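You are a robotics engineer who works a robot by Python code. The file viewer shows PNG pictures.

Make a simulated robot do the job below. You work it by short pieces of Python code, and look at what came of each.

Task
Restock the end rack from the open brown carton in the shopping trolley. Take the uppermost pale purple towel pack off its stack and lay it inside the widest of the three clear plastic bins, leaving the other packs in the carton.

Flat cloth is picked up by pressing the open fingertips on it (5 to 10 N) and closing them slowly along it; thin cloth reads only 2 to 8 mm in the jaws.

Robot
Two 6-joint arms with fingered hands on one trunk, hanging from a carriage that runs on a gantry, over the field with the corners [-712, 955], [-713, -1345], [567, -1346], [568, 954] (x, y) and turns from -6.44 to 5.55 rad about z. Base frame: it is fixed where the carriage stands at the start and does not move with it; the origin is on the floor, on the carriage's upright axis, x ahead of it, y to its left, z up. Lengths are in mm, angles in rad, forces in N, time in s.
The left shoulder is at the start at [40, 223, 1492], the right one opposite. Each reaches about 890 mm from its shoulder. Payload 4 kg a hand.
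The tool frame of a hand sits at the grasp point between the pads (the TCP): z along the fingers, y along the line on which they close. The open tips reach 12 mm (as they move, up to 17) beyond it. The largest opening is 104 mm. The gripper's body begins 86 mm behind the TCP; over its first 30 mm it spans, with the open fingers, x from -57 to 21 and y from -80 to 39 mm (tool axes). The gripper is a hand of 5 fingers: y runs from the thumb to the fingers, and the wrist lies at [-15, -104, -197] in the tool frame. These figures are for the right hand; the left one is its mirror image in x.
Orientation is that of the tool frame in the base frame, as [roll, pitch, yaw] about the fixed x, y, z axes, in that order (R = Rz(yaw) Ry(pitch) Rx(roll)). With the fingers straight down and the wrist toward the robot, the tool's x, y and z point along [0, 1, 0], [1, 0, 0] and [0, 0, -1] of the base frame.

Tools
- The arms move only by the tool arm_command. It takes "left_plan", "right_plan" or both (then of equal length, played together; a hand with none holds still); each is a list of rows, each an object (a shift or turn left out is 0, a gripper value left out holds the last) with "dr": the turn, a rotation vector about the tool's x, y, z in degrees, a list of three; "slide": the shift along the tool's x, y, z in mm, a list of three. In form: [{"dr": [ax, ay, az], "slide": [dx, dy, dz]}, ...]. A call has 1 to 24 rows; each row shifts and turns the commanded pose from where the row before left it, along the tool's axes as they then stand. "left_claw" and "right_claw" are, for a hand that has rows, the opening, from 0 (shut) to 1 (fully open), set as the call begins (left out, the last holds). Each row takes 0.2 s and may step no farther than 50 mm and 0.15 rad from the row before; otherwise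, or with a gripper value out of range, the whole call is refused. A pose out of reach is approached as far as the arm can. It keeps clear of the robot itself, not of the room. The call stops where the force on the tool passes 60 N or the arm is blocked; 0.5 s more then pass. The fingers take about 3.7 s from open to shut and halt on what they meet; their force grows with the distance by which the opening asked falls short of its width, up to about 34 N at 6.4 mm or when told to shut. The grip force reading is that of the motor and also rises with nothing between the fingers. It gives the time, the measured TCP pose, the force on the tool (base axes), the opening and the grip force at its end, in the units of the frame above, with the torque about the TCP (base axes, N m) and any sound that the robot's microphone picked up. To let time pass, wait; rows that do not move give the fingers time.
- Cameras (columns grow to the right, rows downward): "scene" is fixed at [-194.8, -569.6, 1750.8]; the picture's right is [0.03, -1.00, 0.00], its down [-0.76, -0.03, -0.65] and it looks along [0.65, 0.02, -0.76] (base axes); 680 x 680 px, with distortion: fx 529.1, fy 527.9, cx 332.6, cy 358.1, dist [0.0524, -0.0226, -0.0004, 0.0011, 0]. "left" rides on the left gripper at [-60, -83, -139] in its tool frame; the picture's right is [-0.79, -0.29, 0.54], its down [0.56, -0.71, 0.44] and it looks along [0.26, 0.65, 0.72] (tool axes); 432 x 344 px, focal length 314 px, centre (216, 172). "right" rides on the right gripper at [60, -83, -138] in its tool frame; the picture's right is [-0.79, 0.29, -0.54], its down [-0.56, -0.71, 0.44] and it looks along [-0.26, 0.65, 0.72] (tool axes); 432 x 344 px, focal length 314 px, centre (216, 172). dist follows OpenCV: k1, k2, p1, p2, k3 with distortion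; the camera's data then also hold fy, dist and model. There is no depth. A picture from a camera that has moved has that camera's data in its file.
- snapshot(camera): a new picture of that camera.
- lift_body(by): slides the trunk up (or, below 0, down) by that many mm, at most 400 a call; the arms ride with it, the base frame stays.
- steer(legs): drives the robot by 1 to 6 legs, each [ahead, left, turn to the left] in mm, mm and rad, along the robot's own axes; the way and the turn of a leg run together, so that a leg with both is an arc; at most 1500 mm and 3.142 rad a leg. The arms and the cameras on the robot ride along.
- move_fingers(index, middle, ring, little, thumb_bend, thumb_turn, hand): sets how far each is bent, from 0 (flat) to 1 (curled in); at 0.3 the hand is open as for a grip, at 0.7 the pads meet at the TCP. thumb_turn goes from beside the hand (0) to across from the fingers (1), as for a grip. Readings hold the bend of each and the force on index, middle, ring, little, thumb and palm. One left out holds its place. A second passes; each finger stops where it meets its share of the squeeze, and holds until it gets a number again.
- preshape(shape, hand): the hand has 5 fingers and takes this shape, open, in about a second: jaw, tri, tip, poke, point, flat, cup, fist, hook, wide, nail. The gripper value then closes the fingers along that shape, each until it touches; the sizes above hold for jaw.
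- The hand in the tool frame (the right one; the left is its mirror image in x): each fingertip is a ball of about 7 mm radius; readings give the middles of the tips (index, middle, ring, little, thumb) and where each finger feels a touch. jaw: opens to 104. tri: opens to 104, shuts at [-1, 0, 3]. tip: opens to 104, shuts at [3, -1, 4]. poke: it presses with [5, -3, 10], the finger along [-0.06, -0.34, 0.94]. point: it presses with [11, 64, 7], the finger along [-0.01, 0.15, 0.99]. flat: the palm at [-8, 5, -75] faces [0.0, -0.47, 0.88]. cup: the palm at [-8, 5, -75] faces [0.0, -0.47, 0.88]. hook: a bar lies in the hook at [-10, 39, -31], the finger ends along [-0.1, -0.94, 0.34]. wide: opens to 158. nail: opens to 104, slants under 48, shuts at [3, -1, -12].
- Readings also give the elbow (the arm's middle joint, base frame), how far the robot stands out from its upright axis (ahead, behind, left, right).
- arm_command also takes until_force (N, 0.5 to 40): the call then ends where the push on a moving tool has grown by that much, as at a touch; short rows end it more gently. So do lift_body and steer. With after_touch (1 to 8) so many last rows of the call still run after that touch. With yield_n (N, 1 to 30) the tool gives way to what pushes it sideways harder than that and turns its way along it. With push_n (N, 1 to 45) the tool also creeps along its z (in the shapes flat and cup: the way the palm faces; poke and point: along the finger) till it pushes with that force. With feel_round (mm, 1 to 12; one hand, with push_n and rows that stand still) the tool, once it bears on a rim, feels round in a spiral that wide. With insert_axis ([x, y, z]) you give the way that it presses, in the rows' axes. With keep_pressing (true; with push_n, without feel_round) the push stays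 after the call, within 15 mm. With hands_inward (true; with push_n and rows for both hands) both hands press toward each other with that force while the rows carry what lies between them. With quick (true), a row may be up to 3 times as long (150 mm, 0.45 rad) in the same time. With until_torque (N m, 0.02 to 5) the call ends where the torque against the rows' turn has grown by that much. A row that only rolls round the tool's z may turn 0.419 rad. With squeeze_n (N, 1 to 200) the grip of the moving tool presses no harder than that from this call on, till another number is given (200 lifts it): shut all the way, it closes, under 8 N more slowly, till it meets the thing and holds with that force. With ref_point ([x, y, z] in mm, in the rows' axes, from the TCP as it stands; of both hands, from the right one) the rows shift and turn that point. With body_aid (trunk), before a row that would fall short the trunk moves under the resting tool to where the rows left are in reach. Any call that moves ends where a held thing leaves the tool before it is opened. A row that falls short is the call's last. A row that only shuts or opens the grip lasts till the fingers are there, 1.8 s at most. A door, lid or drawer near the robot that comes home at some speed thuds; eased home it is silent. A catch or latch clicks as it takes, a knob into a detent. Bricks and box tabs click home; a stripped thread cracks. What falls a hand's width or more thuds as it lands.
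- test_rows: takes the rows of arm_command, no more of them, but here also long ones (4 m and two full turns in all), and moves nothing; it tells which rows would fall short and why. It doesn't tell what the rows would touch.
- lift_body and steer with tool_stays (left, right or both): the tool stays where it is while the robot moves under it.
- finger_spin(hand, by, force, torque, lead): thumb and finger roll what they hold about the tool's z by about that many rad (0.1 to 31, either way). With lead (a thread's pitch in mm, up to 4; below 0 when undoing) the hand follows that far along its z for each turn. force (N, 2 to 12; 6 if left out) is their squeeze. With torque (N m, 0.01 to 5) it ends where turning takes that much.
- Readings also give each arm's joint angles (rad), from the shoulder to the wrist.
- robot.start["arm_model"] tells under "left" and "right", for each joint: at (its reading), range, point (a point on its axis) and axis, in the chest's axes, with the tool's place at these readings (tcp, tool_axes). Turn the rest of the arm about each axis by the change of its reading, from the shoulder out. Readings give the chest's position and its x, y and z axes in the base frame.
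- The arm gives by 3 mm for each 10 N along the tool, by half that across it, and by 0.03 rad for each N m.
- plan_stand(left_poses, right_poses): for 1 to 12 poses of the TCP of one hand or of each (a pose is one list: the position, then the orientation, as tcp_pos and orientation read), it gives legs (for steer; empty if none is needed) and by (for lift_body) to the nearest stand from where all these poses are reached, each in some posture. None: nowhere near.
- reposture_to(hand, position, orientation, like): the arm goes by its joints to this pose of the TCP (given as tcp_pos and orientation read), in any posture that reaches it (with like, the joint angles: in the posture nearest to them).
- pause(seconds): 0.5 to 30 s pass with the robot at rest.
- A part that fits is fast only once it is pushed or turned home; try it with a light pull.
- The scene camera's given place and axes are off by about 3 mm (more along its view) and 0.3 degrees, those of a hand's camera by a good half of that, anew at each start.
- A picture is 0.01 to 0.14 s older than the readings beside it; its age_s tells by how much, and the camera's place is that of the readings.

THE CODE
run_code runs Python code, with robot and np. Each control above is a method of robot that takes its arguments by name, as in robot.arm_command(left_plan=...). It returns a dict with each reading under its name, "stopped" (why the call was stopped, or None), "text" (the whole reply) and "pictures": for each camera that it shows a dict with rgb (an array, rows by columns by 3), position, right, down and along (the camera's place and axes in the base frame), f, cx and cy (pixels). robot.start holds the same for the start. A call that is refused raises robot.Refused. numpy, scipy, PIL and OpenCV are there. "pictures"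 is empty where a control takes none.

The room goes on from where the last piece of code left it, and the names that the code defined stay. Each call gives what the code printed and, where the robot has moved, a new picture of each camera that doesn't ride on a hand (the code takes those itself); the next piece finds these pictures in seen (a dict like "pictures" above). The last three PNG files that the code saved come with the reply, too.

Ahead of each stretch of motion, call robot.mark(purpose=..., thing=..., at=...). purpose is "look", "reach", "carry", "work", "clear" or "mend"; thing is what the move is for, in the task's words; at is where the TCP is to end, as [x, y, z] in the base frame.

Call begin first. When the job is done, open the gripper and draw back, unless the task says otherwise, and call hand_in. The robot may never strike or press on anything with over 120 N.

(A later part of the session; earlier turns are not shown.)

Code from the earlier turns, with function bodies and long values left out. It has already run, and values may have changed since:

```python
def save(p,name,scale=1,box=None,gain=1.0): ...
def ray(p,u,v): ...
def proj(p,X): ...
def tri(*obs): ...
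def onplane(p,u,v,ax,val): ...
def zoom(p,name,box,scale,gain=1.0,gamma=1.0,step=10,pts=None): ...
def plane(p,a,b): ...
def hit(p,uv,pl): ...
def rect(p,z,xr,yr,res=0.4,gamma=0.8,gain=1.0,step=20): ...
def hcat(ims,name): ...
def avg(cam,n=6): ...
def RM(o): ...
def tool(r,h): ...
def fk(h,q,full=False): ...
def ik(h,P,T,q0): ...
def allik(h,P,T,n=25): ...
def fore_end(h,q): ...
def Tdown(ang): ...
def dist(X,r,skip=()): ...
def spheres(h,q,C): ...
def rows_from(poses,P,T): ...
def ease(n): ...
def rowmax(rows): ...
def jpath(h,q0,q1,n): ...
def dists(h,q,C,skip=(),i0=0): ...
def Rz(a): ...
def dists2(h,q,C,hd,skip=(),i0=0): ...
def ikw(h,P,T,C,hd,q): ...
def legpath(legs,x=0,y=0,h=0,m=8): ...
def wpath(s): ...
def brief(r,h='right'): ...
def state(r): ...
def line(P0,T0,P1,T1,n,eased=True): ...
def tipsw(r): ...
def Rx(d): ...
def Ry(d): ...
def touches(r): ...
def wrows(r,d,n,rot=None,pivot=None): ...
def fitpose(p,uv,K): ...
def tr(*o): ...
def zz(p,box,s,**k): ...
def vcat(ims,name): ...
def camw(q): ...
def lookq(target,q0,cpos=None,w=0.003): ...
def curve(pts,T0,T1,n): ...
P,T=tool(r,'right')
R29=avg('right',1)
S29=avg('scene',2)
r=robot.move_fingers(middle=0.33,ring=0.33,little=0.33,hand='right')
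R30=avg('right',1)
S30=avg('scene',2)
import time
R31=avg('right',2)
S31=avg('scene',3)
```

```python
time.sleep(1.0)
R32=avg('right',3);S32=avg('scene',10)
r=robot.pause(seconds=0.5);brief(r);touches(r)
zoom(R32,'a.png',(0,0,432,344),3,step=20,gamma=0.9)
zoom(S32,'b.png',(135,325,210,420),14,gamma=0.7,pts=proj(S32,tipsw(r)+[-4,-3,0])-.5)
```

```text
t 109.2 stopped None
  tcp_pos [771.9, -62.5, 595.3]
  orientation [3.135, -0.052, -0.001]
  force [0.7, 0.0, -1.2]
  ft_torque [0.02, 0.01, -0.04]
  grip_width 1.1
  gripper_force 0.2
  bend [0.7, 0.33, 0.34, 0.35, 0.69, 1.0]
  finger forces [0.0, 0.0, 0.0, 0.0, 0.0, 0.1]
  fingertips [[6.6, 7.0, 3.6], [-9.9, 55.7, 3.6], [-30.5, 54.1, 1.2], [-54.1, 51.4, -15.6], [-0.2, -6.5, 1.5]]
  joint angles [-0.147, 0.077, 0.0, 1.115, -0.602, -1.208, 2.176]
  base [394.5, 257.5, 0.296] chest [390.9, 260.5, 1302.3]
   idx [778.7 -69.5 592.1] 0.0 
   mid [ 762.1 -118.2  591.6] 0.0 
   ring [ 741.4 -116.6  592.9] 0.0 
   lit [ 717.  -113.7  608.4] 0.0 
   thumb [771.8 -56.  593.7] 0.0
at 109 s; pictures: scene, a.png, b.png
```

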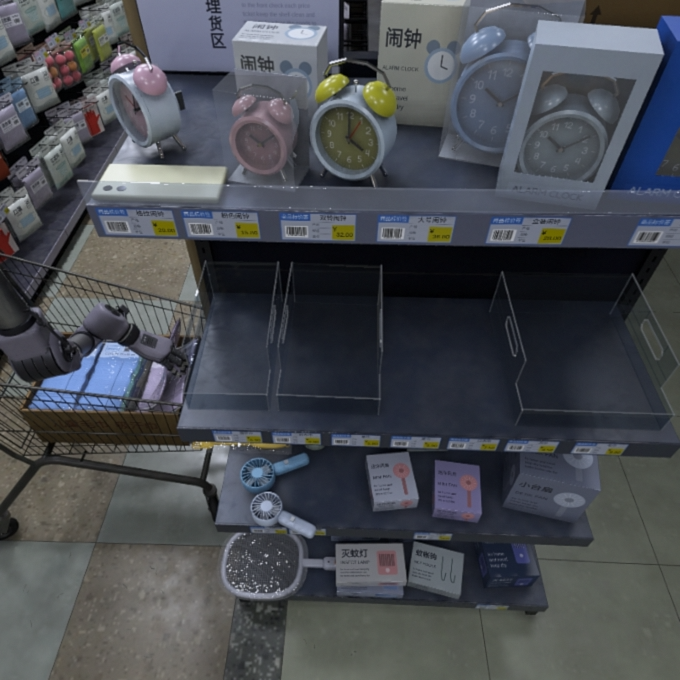

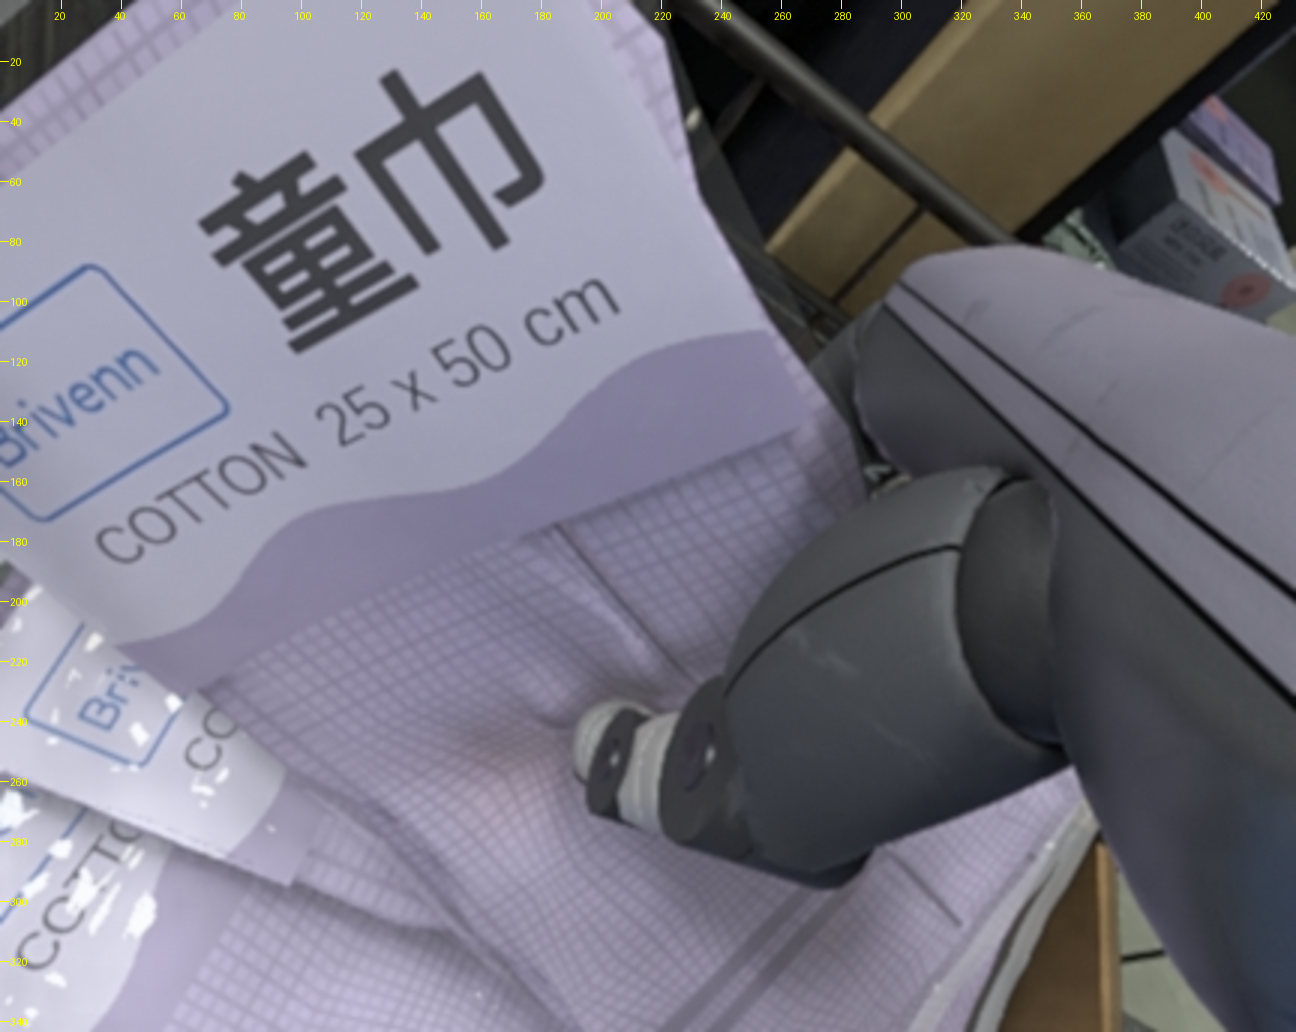

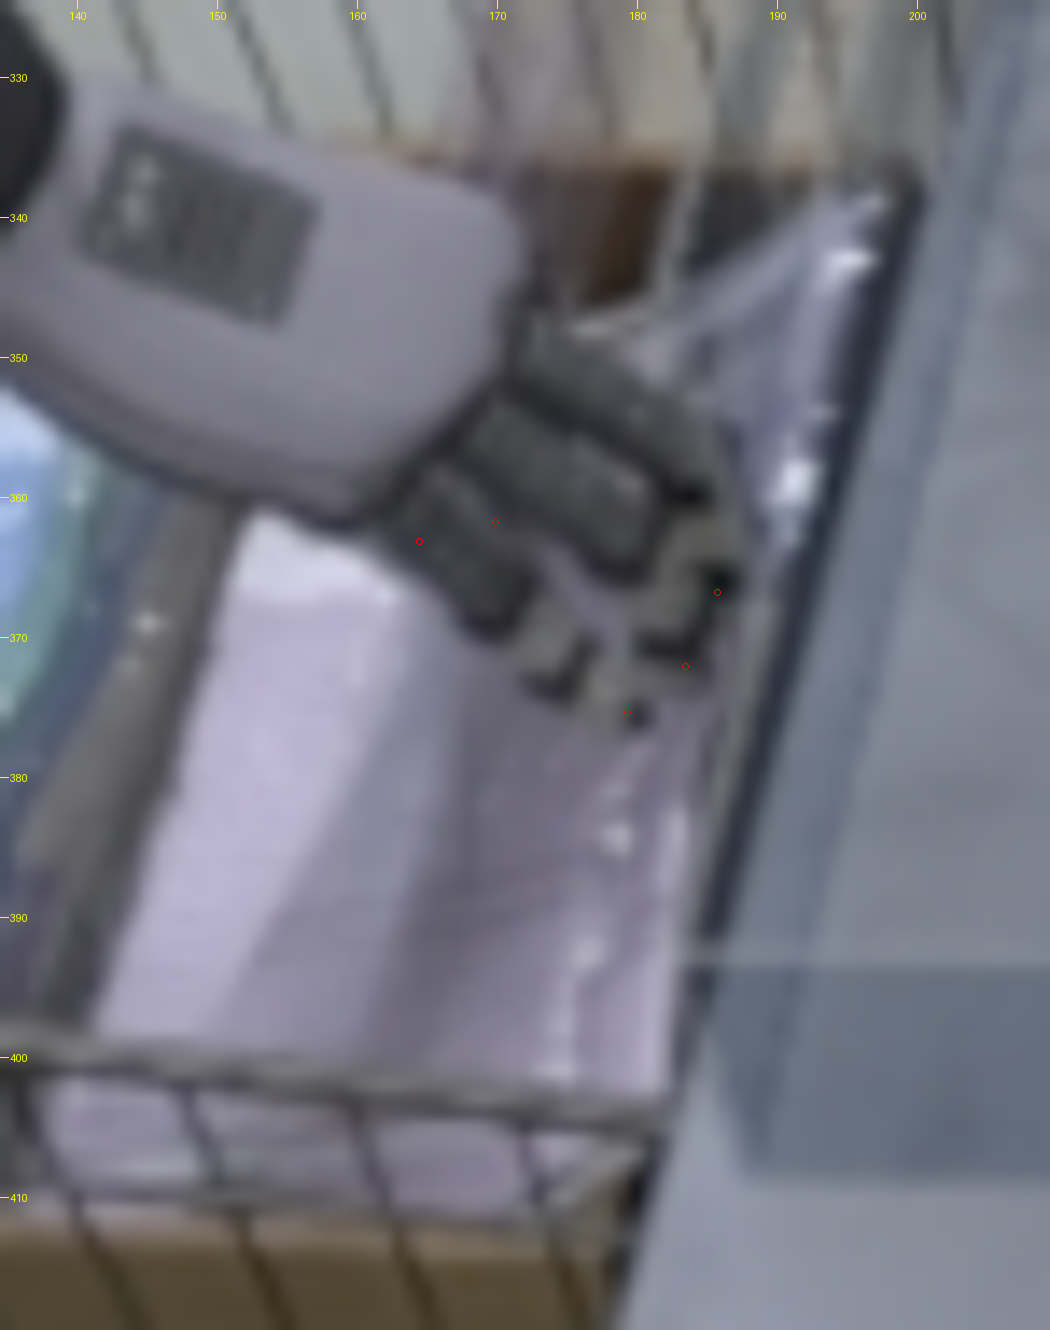

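```python
R33=avg('right',1);S33=avg('scene',4)
zoom(R33,'a.png',(0,0,432,344),3,step=20,gamma=0.9)
zoom(S33,'b.png',(125,310,215,420),12,gamma=0.7)
```

```text
at 113 s; pictures: a.png, b.png
```

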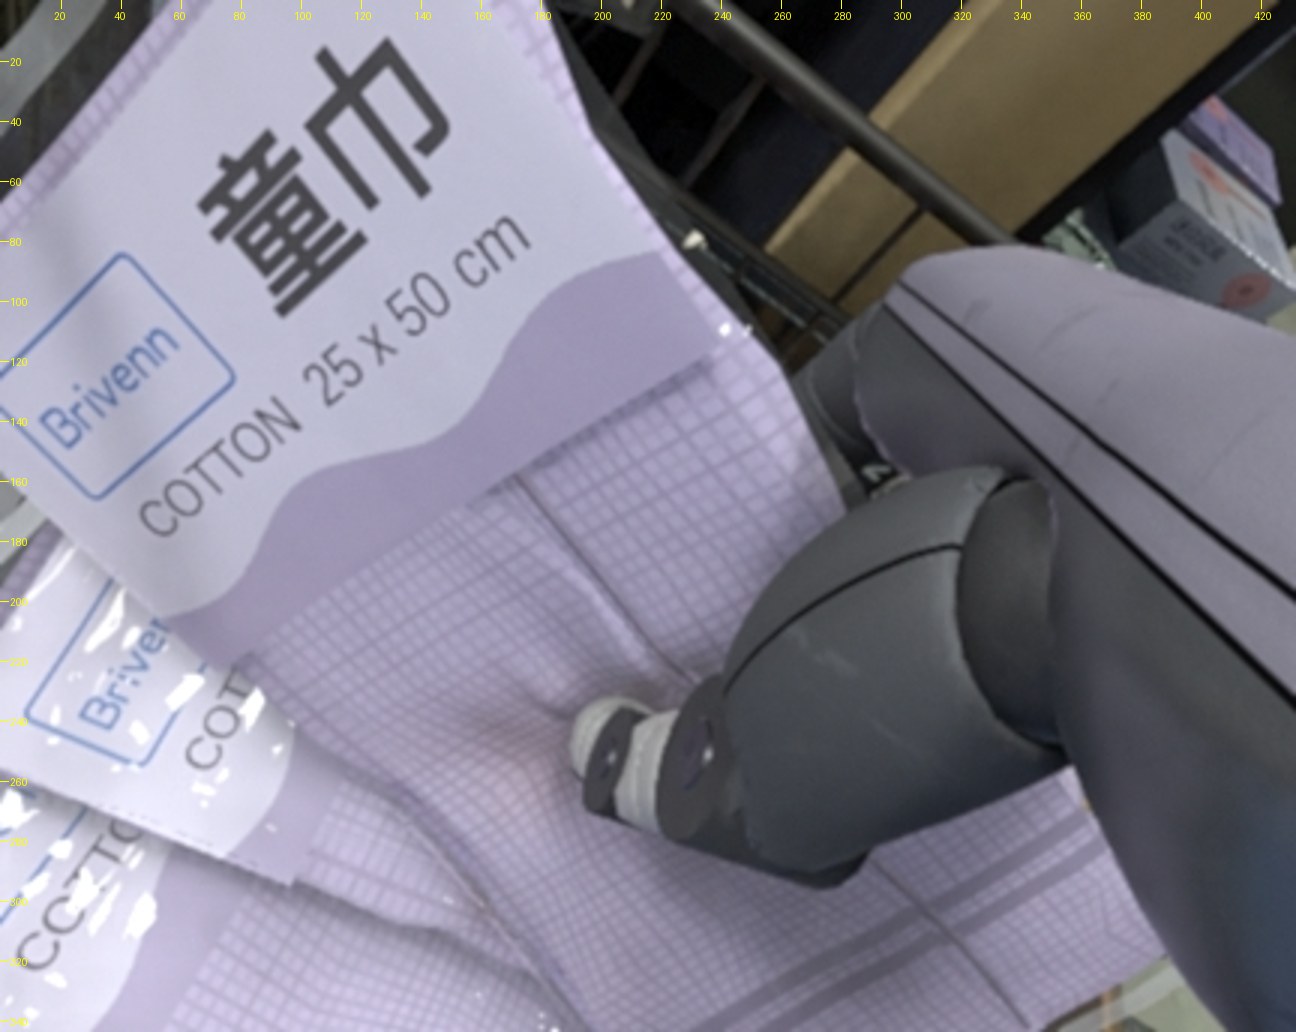

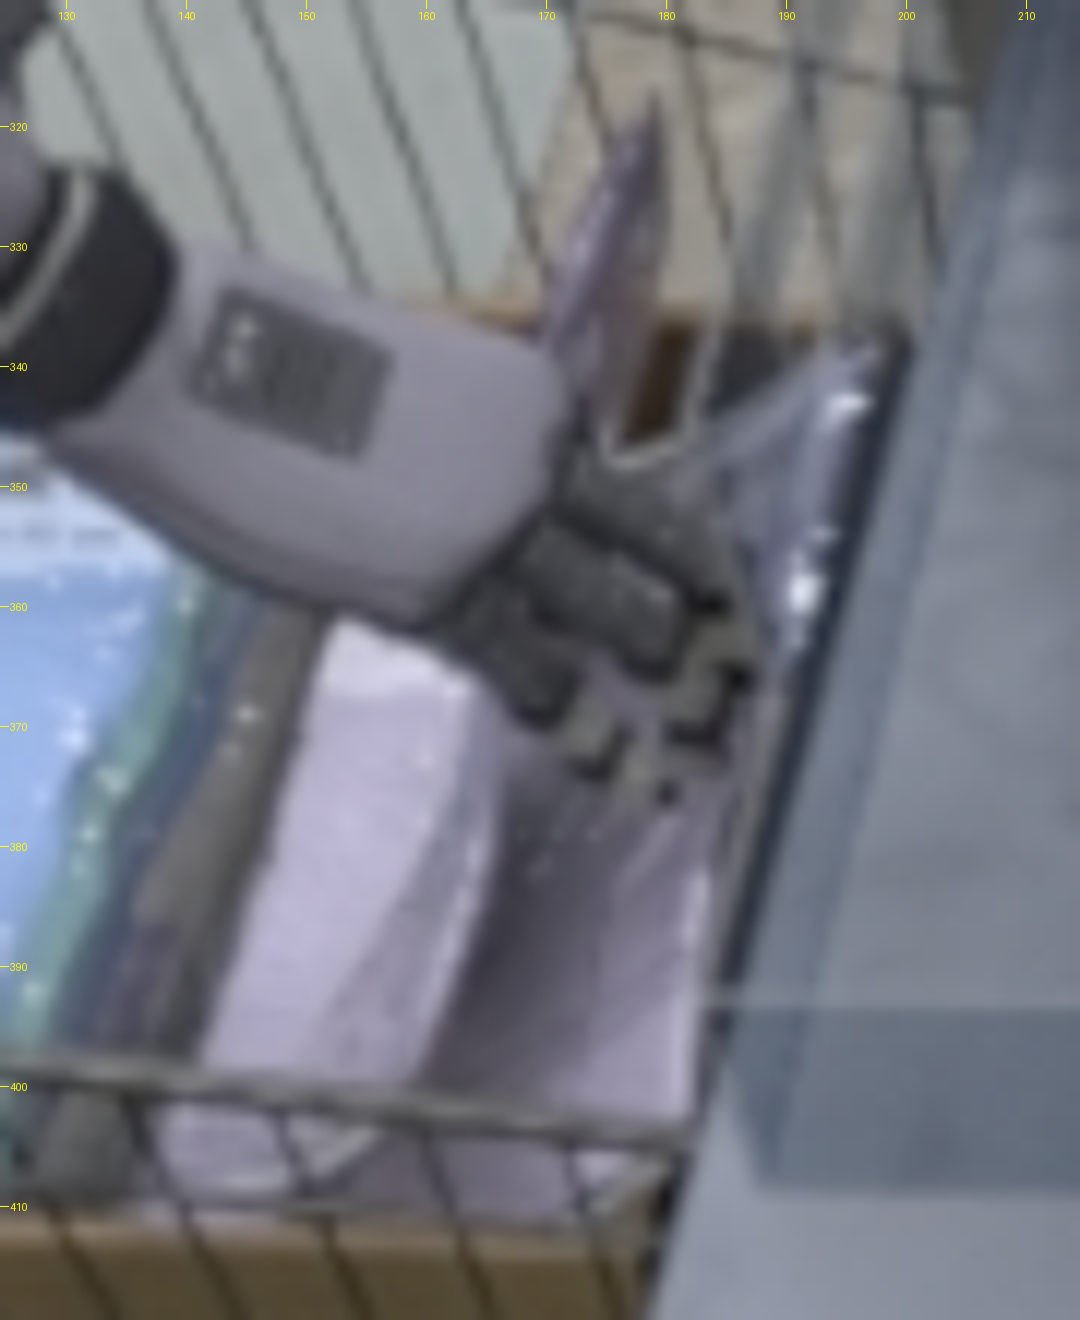

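```python
robot.mark(purpose='mend',thing='second pale purple towel pack, back onto its stack',at=[772,-27,595])
r=robot.arm_command(right_plan=wrows(r,[0,35,0],6))
brief(r);print(r['text'].split('chest axes')[1])
R34=avg('right',1);S34=avg('scene',3)
zoom(R34,'a.png',(0,0,432,344),3,step=20,gamma=0.9)
zoom(S34,'b.png',(115,310,215,420),12,gamma=0.7)
```

```text
t 114.4 stopped None
  tcp_pos [772.3, -28.2, 597.6]
  orientation [3.135, -0.052, -0.001]
  force [-0.6, -0.3, -1.4]
  ft_torque [0.06, -0.03, 0.05]
  grip_width 0.9
  gripper_force 0.0
  bend [0.7, 0.33, 0.33, 0.35, 0.69, 1.0]
  finger forces [0.1, 0.1, 0.1, 0.1, 0.0, 0.0]
  fingertips [[6.6, 7.0, 3.6], [-9.9, 55.7, 3.6], [-30.4, 54.6, 0.8], [-54.1, 51.4, -15.6], [-0.2, -6.5, 1.5]]
  joint angles [-0.127, 0.012, 0.0, 1.108, -0.667, -1.234, 2.194]
  base [394.5, 257.5, 0.296] chest [390.8, 260.4, 1302.3]
: [[0.9571, 0.2898, -0.0001], [-0.2898, 0.9571, -0.0001], [0.0, 0.0001, 1.0]]
at 116 s; pictures: scene, a.png, b.png
```

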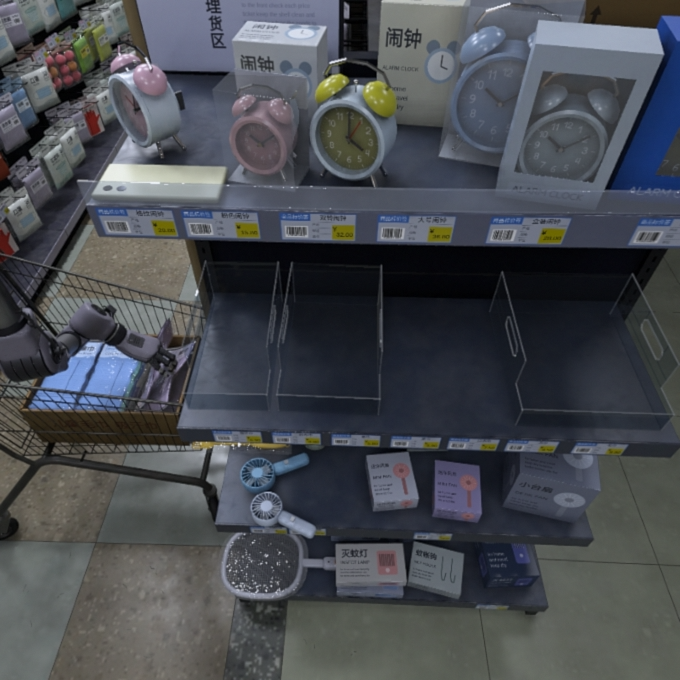

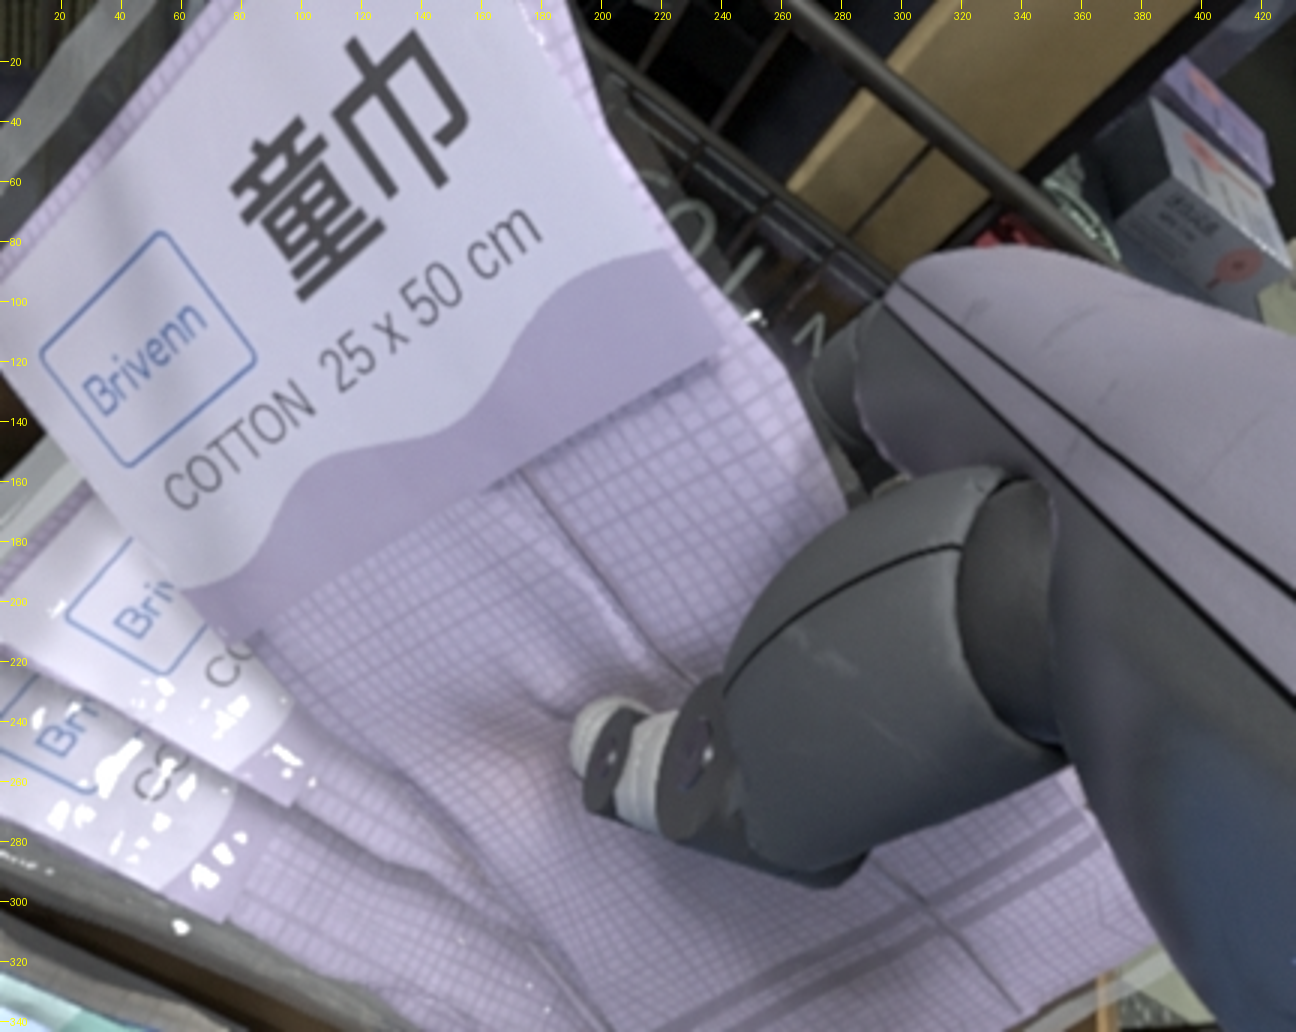

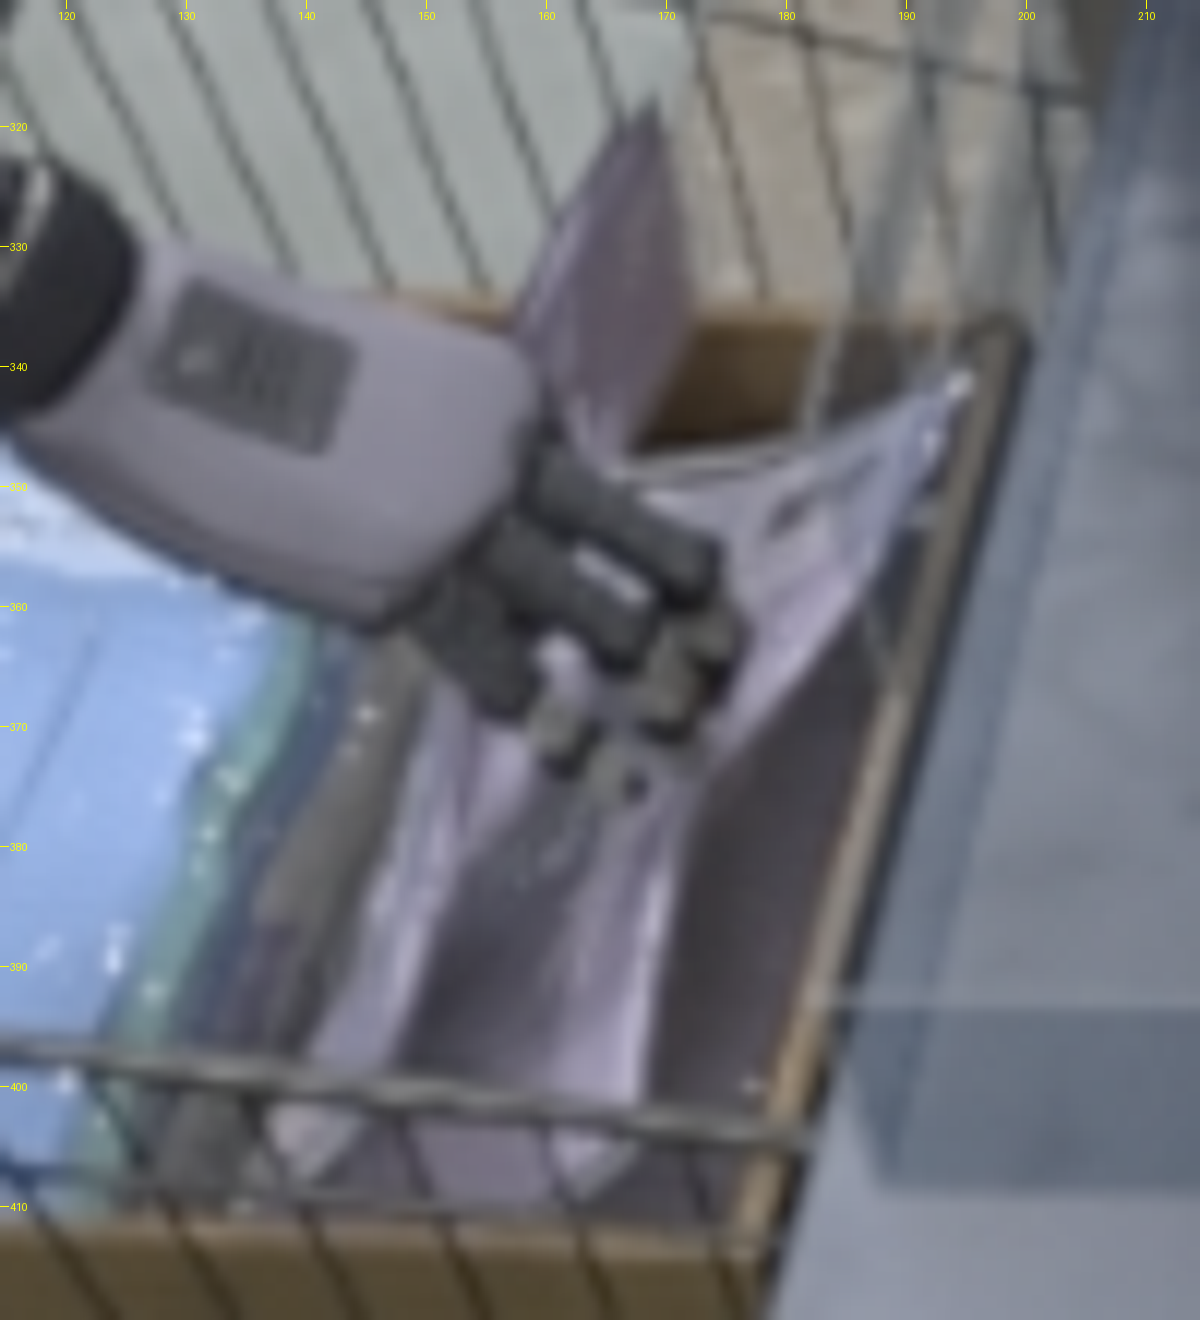

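```python
r=robot.move_fingers(middle=0.55,ring=0.24,hand='right')
time.sleep(1.8)
R35=avg('right',1);S35=avg('scene',3)
brief(r);print(r['text'].split('chest axes')[1])
zoom(R35,'a.png',(0,0,432,344),3,step=20,gamma=0.9)
zoom(S35,'b.png',(115,310,215,420),12,gamma=0.7)
```

```text
t 118.3 stopped None
  tcp_pos [772.3, -28.3, 597.6]
  orientation [3.135, -0.052, -0.001]
  force [-1.2, 0.2, -0.5]
  ft_torque [0.0, 0.02, 0.0]
  grip_width 0.7
  gripper_force 0.1
  bend [0.7, 0.45, 0.24, 0.35, 0.69, 1.0]
  finger forces [0.1, 0.0, 0.1, 0.0, 0.0, 0.0]
  fingertips [[6.6, 7.0, 3.6], [-9.8, 38.8, 3.9], [-31.3, 67.3, -3.0], [-54.1, 51.4, -15.6], [-0.2, -6.5, 1.5]]
  joint angles [-0.129, 0.012, 0.0, 1.11, -0.667, -1.234, 2.192]
  base [394.5, 257.5, 0.296] chest [390.9, 260.5, 1302.3]
: [[0.9571, 0.2898, 0.0], [-0.2898, 0.9571, 0.0], [0.0, 0.0, 1.0]]
at 120 s; pictures: scene, a.png, b.png
```

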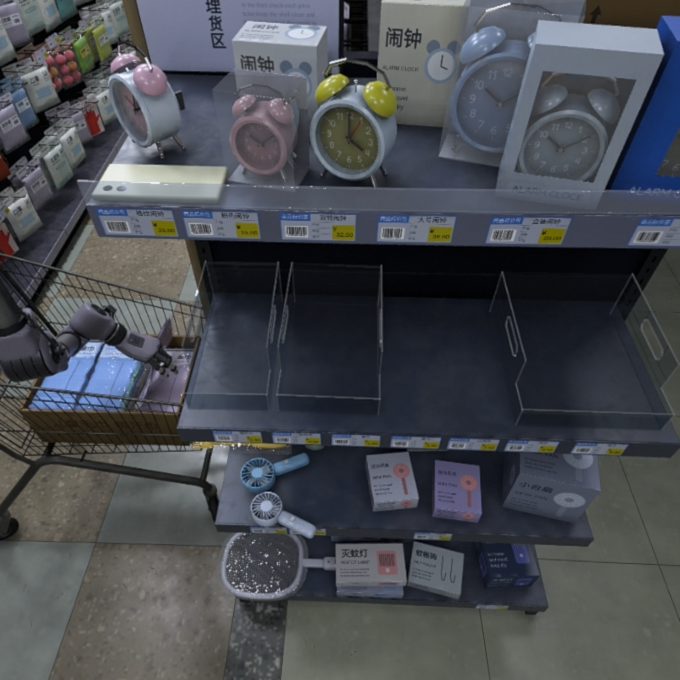

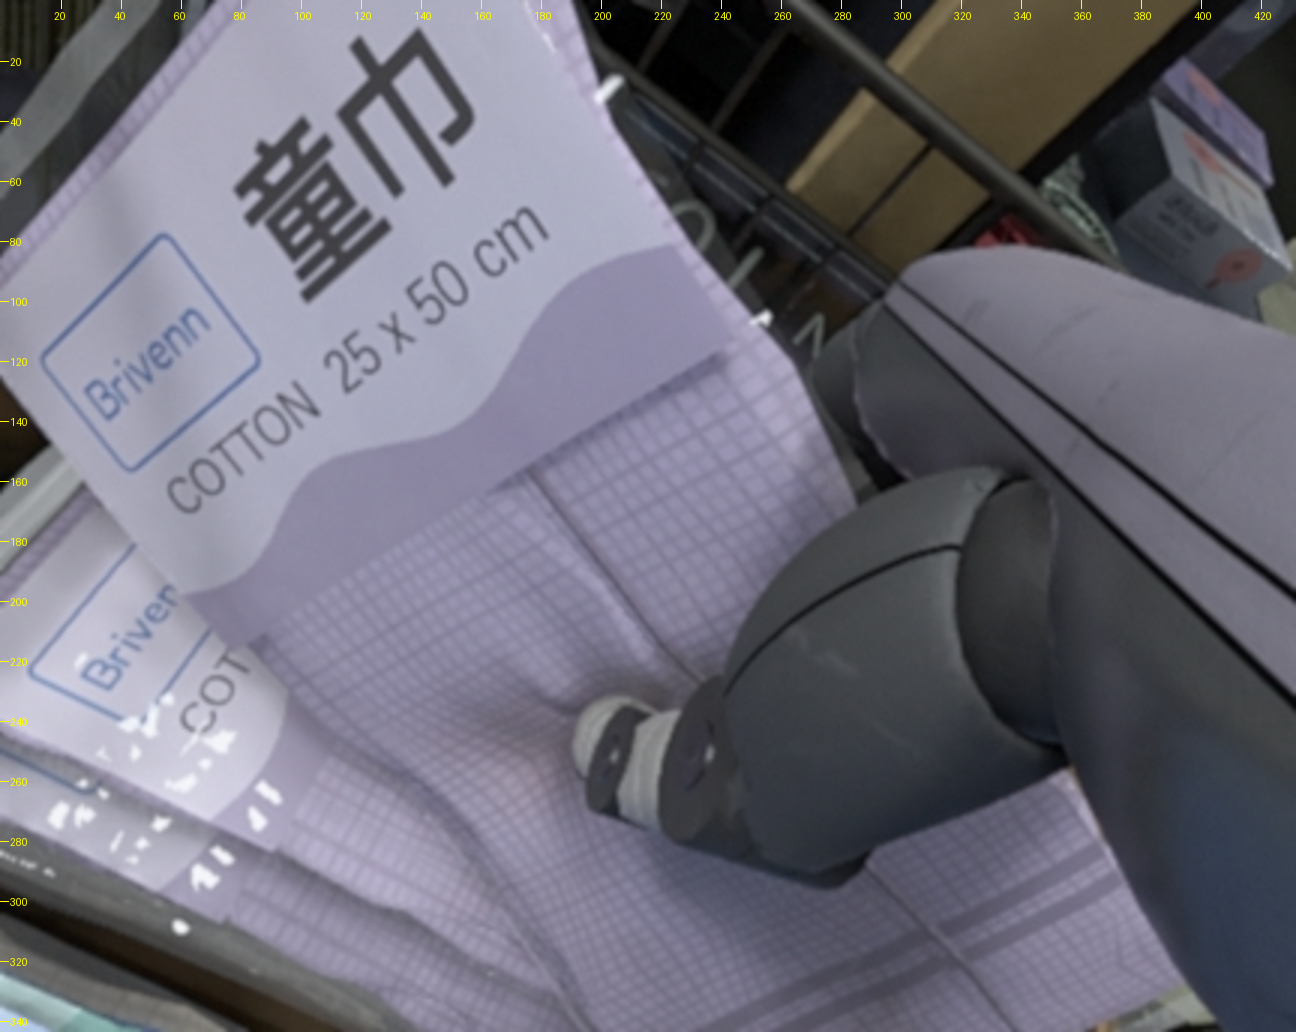

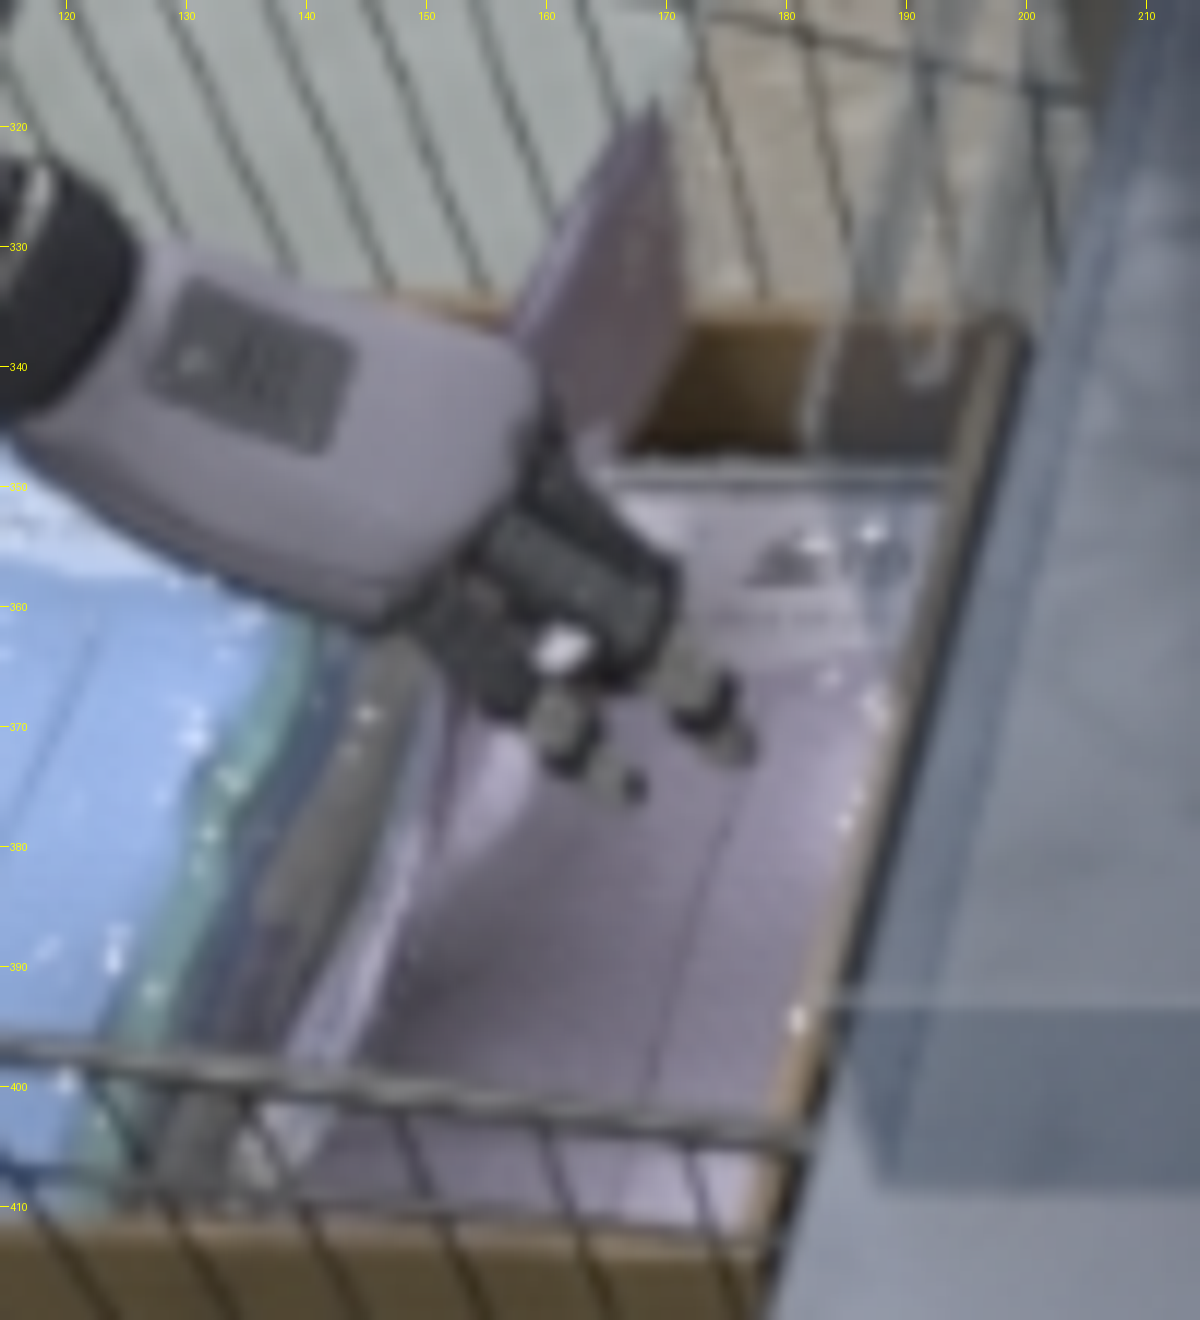

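```python
robot.mark(purpose='carry',thing='uppermost pale purple towel pack',at=[770,-45,805])
r=robot.move_fingers(middle=0.74,hand='right');brief(r)
P,T=tool(r,'right')
r=robot.arm_command(right_plan=rows_from(curve([P,[767,-32,650],[770,-45,805]],T,T,11),P,T))
brief(r);print(r['text'].split('chest axes')[1])
R36=avg('right',1);S36=avg('scene',4)
zoom(R36,'a.png',(0,0,432,344),3,step=20,gamma=0.9)
zoom(S36,'b.png',(20,220,220,430),6,gamma=0.7)
```

```text
t 121.1 stopped None
  tcp_pos [772.4, -28.3, 597.6]
  orientation [3.135, -0.052, -0.001]
  force [0.6, -0.9, -0.3]
  ft_torque [0.0, -0.05, -0.04]
  grip_width 0.7
  gripper_force 0.0
  bend [0.7, 0.66, 0.24, 0.35, 0.69, 1.0]
  finger forces [0.0, 0.1, 0.0, 0.1, 0.1, 0.0]
  fingertips [[6.6, 7.0, 3.6], [-10.0, 15.3, 2.1], [-31.3, 67.3, -3.0], [-54.1, 51.4, -15.6], [-0.2, -6.5, 1.5]]
  joint angles [-0.129, 0.012, 0.0, 1.11, -0.667, -1.234, 2.192]
  base [394.5, 257.5, 0.296] chest [390.9, 260.5, 1302.3]
t 123.9 stopped None
  tcp_pos [769.7, -46.3, 804.0]
  orientation [3.135, -0.052, -0.001]
  force [1.0, -0.3, -0.4]
  ft_torque [-0.01, 0.0, 0.0]
  grip_width 1.3
  gripper_force 0.1
  bend [0.7, 0.73, 0.24, 0.35, 0.68, 1.0]
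  finger forces [0.1, 0.0, 0.0, 0.0, 0.0, 0.0]
  fingertips [[6.3, 7.2, 4.4], [-9.4, 1.9, -2.2], [-31.3, 67.3, -3.0], [-54.1, 51.4, -15.6], [0.3, -9.3, 2.1]]
  joint angles [-0.284, 0.08, 0.0, 1.946, -0.571, -1.798, 1.806]
  base [394.5, 257.5, 0.296] chest [390.9, 260.5, 1302.3]
: [[0.9571, 0.2898, 0.0001], [-0.2898, 0.9571, 0.0], [0.0, 0.0, 1.0]]
at 125 s; pictures: scene, a.png, b.png
```

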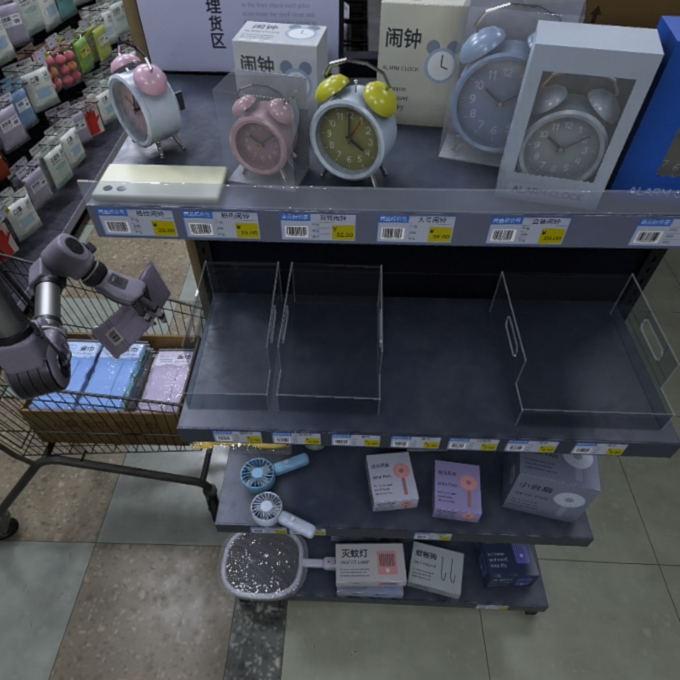

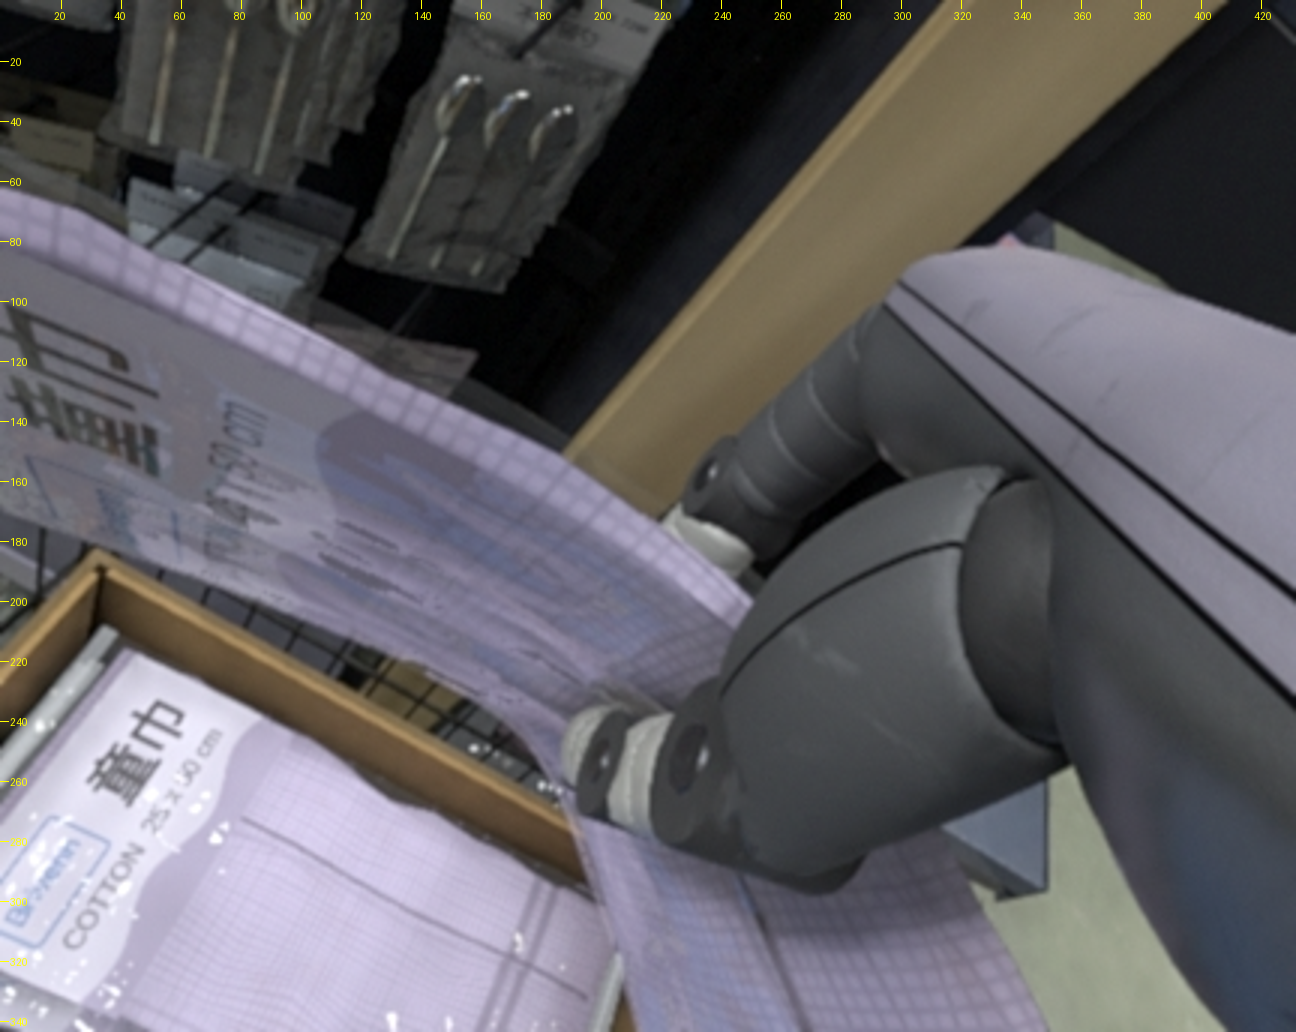

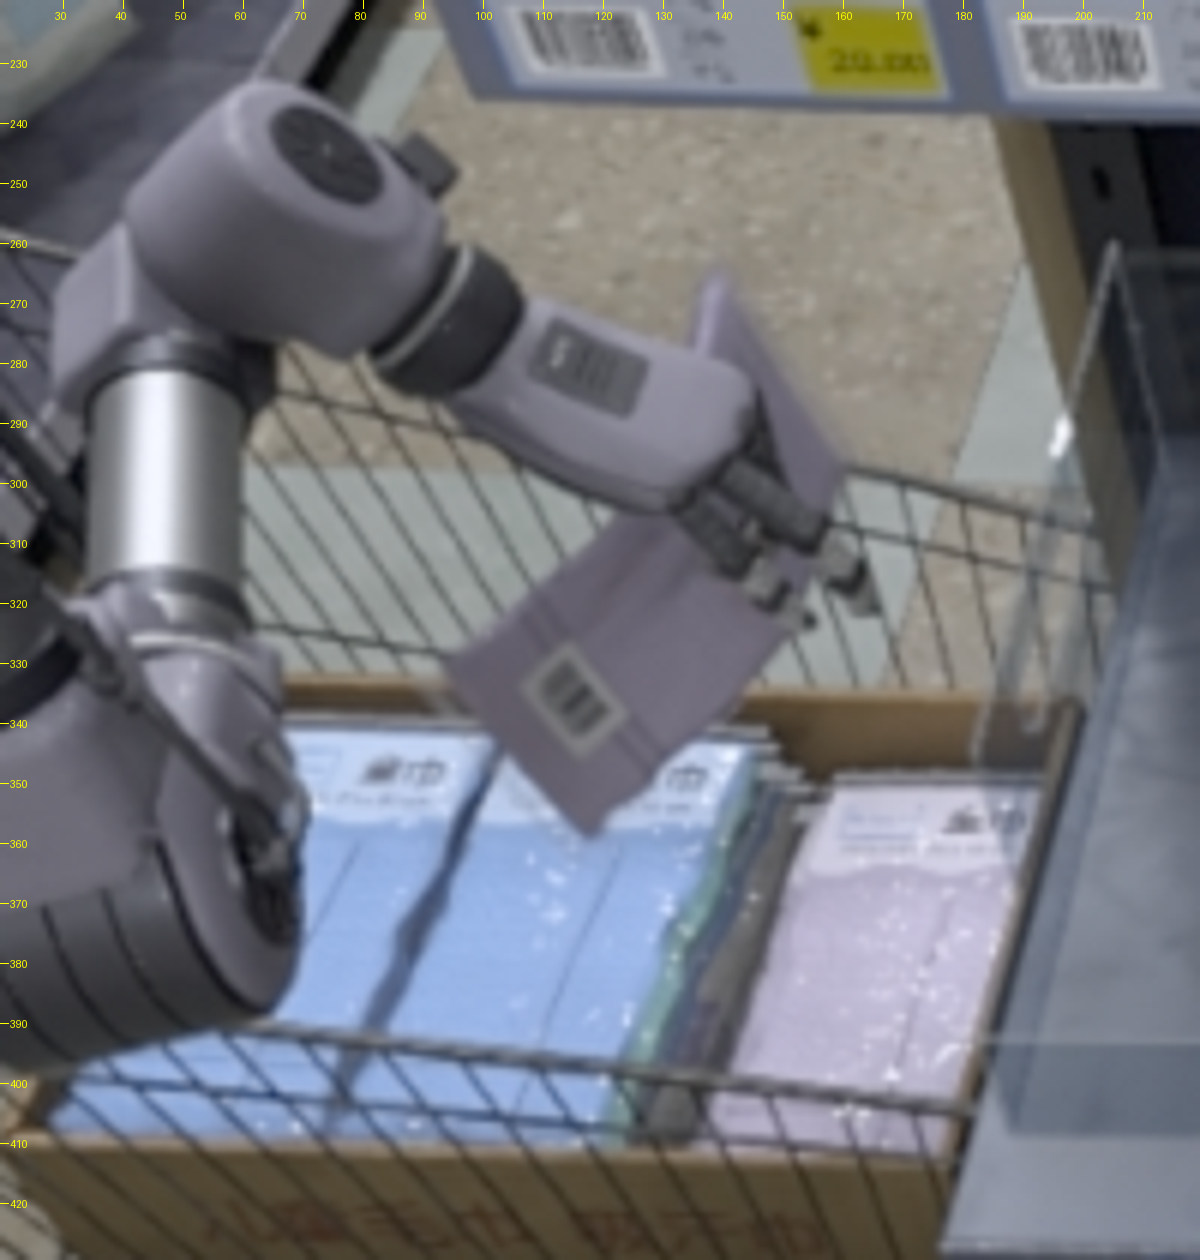

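```python
C,hd=state(r);q=np.array(r['right_joint angles']);P,T=tool(r,'right');Tc=T.copy();qLn=np.array(r['left_joint angles'])
PK=np.array([[-125,50,-65],[-120,75,55],[0,-15,-62],[135,0,-72],[135,45,50],[60,-10,-66],[-60,15,-62]],float)@Tc  # pack outline in tool axes
def alld(q,C,h):
    Pq,Tq=fk('right',q);pk=(Pq+PK@Tq.T)@Rz(h).T+C
    return dists2('right',q,C,h),dist(pk,np.full(len(pk),3.))
def solve_leg(x,y,h,x1,y1,h1):
    t=h1-h;k=1 if abs(t)<1e-6 else np.sin(t/2)/(t/2)
    d=Rz(-(h+t/2))@[x1-x,y1-y,0]/k;return [float(d[0]),float(d[1]),float(t)]
Zc=C[2]+240
W=[(C[0],C[1],hd),(10,235,-0.3),(10,-560,-0.3)]
legs=[solve_leg(*W[i],*W[i+1]) for i in range(2)];print(legs)
for x,y,h_ in legpath(legs,*W[0],m=6):
    Cc=np.array([x,y,Zc]);print(round(x),round(y),round(h_,2),(Rz(h_)@fk('right',q)[0]+Cc).round(),alld(q,Cc,h_),dists2('left',qLn,Cc,h_),round((spheres('left',qLn,0)[0]@Rz(h_).T+Cc)[:,1].max()))
Pq,Tq=fk('right',q);P0=Rz(h_)@Pq+Cc;T0=Rz(h_)@Tq;qq=q
for p_,t_ in curve([P0,[230,-1020,1068],[330,-1012,1072],[510,-1005,1072]],T0,Tc,10)+[(np.array([510,-1005,1005.]),Tc),(np.array([510,-1035,975.]),Tc)]:
    qq,e=ikw('right',p_,t_,Cc,h_,qq);print(p_.round(),qq.round(2),round(e),alld(qq,Cc,h_))
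```

```text
[[-386.4790583187737, -27.03562054439663, -0.5940141621833976], [234.93856429576493, -759.4925088548566, 0.0]]
329 241 0.2 [ 677. -101. 1044.] ((45, 'back', 0), (89, 'back', 5)) (282, 'handle', 9) 588
266 227 0.1 [ 579. -147. 1044.] ((57, 'bin12', 0), (31, 'back', 3)) (311, 'handle', 8) 591
202 219 -0.0 [ 476. -184. 1044.] ((21, 'bin12', 0), (46, 'bin12', 3)) (338, 'handle', 8) 596
138 218 -0.1 [ 370. -210. 1044.] ((8, 'bin12', 0), (7, 'bin12', 3)) (364, 'handle', 8) 605
73 223 -0.2 [ 262. -225. 1044.] ((121, 'bin12', 3), (-3, 'bin12', 3)) (390, 'handle', 8) 615
10 235 -0.3 [ 154. -230. 1044.] ((176, 'top', 8), (76, 'binshelf', 3)) (414, 'handle', 8) 648
10 102 -0.3 [ 154. -363. 1044.] ((117, 'top', 8), (76, 'binshelf', 3)) (430, 'handle', 8) 515
10 -30 -0.3 [ 154. -495. 1044.] ((116, 'top', 8), (76, 'binshelf', 3)) (418, 'top', 15) 383
10 -163 -0.3 [ 154. -628. 1044.] ((116, 'top', 8), (76, 'binshelf', 3)) (305, 'top', 15) 250
10 -295 -0.3 [ 154. -760. 1044.] ((116, 'top', 8), (76, 'binshelf', 3)) (210, 'top', 15) 118
10 -428 -0.3 [ 154. -893. 1044.] ((116, 'top', 8), (76, 'binshelf', 3)) (155, 'top', 15) -15
10 -560 -0.3 [  154. -1025.  1044.] ((116, 'top', 8), (76, 'binshelf', 3)) (152, 'top', 15) -147
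[  168. -1024.  1050.] [-0.25  0.06  0.    1.94 -0.6  -1.8   1.76] 0 ((104, 'top', 8), (67, 'binshelf', 3))
[  196. -1022.  1061.] [-0.18  0.02  0.    1.91 -0.64 -1.8   1.68] 0 ((79, 'top', 8), (44, 'b3F', 3))
[  240. -1019.  1069.] [-0.07 -0.03  0.    1.84 -0.7  -1.77  1.59] 0 ((48, 'top', 8), (11, 'b3F', 3))
[  285. -1015.  1071.] [ 0.02 -0.08  0.    1.74 -0.74 -1.72  1.53] 0 ((24, 'top', 8), (29, 'b3F', 5))
[  330. -1012.  1072.] [ 0.12 -0.11  0.    1.62 -0.77 -1.66  1.49] 0 ((16, 'top', 8), (27, 'b3F', 5))
[  375. -1010.  1072.] [ 0.22 -0.14  0.    1.5  -0.78 -1.6   1.46] 0 ((16, 'top', 8), (25, 'b3F', 2))
[  420. -1008.  1072.] [ 0.32 -0.15  0.    1.35 -0.79 -1.54  1.45] 0 ((16, 'top', 8), (24, 'b3F', 6))
[  465. -1006.  1072.] [ 0.43 -0.16  0.    1.19 -0.79 -1.47  1.44] 0 ((16, 'top', 8), (26, 'b3F', 0))
[  495. -1005.  1072.] [ 0.5  -0.17  0.    1.06 -0.78 -1.41  1.45] 0 ((16, 'top', 8), (22, 'b3F', 0))
[  510. -1005.  1072.] [ 0.55 -0.17  0.    0.99 -0.78 -1.38  1.45] 0 ((16, 'top', 8), (8, 'b3B', 3))
[  510. -1005.  1005.] [ 0.57 -0.15  0.    0.72 -0.81 -1.21  1.62] 0 ((48, 'b3L', 3), (-2, 'binshelf', 3))
[  510. -1035.   975.] [ 0.67 -0.09  0.    0.46 -0.81 -1.06  1.73] 0 ((32, 'binshelf', 3), (-3, 'binshelf', 0))
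at 125 s; pictures: none, as the robot has not moved
```

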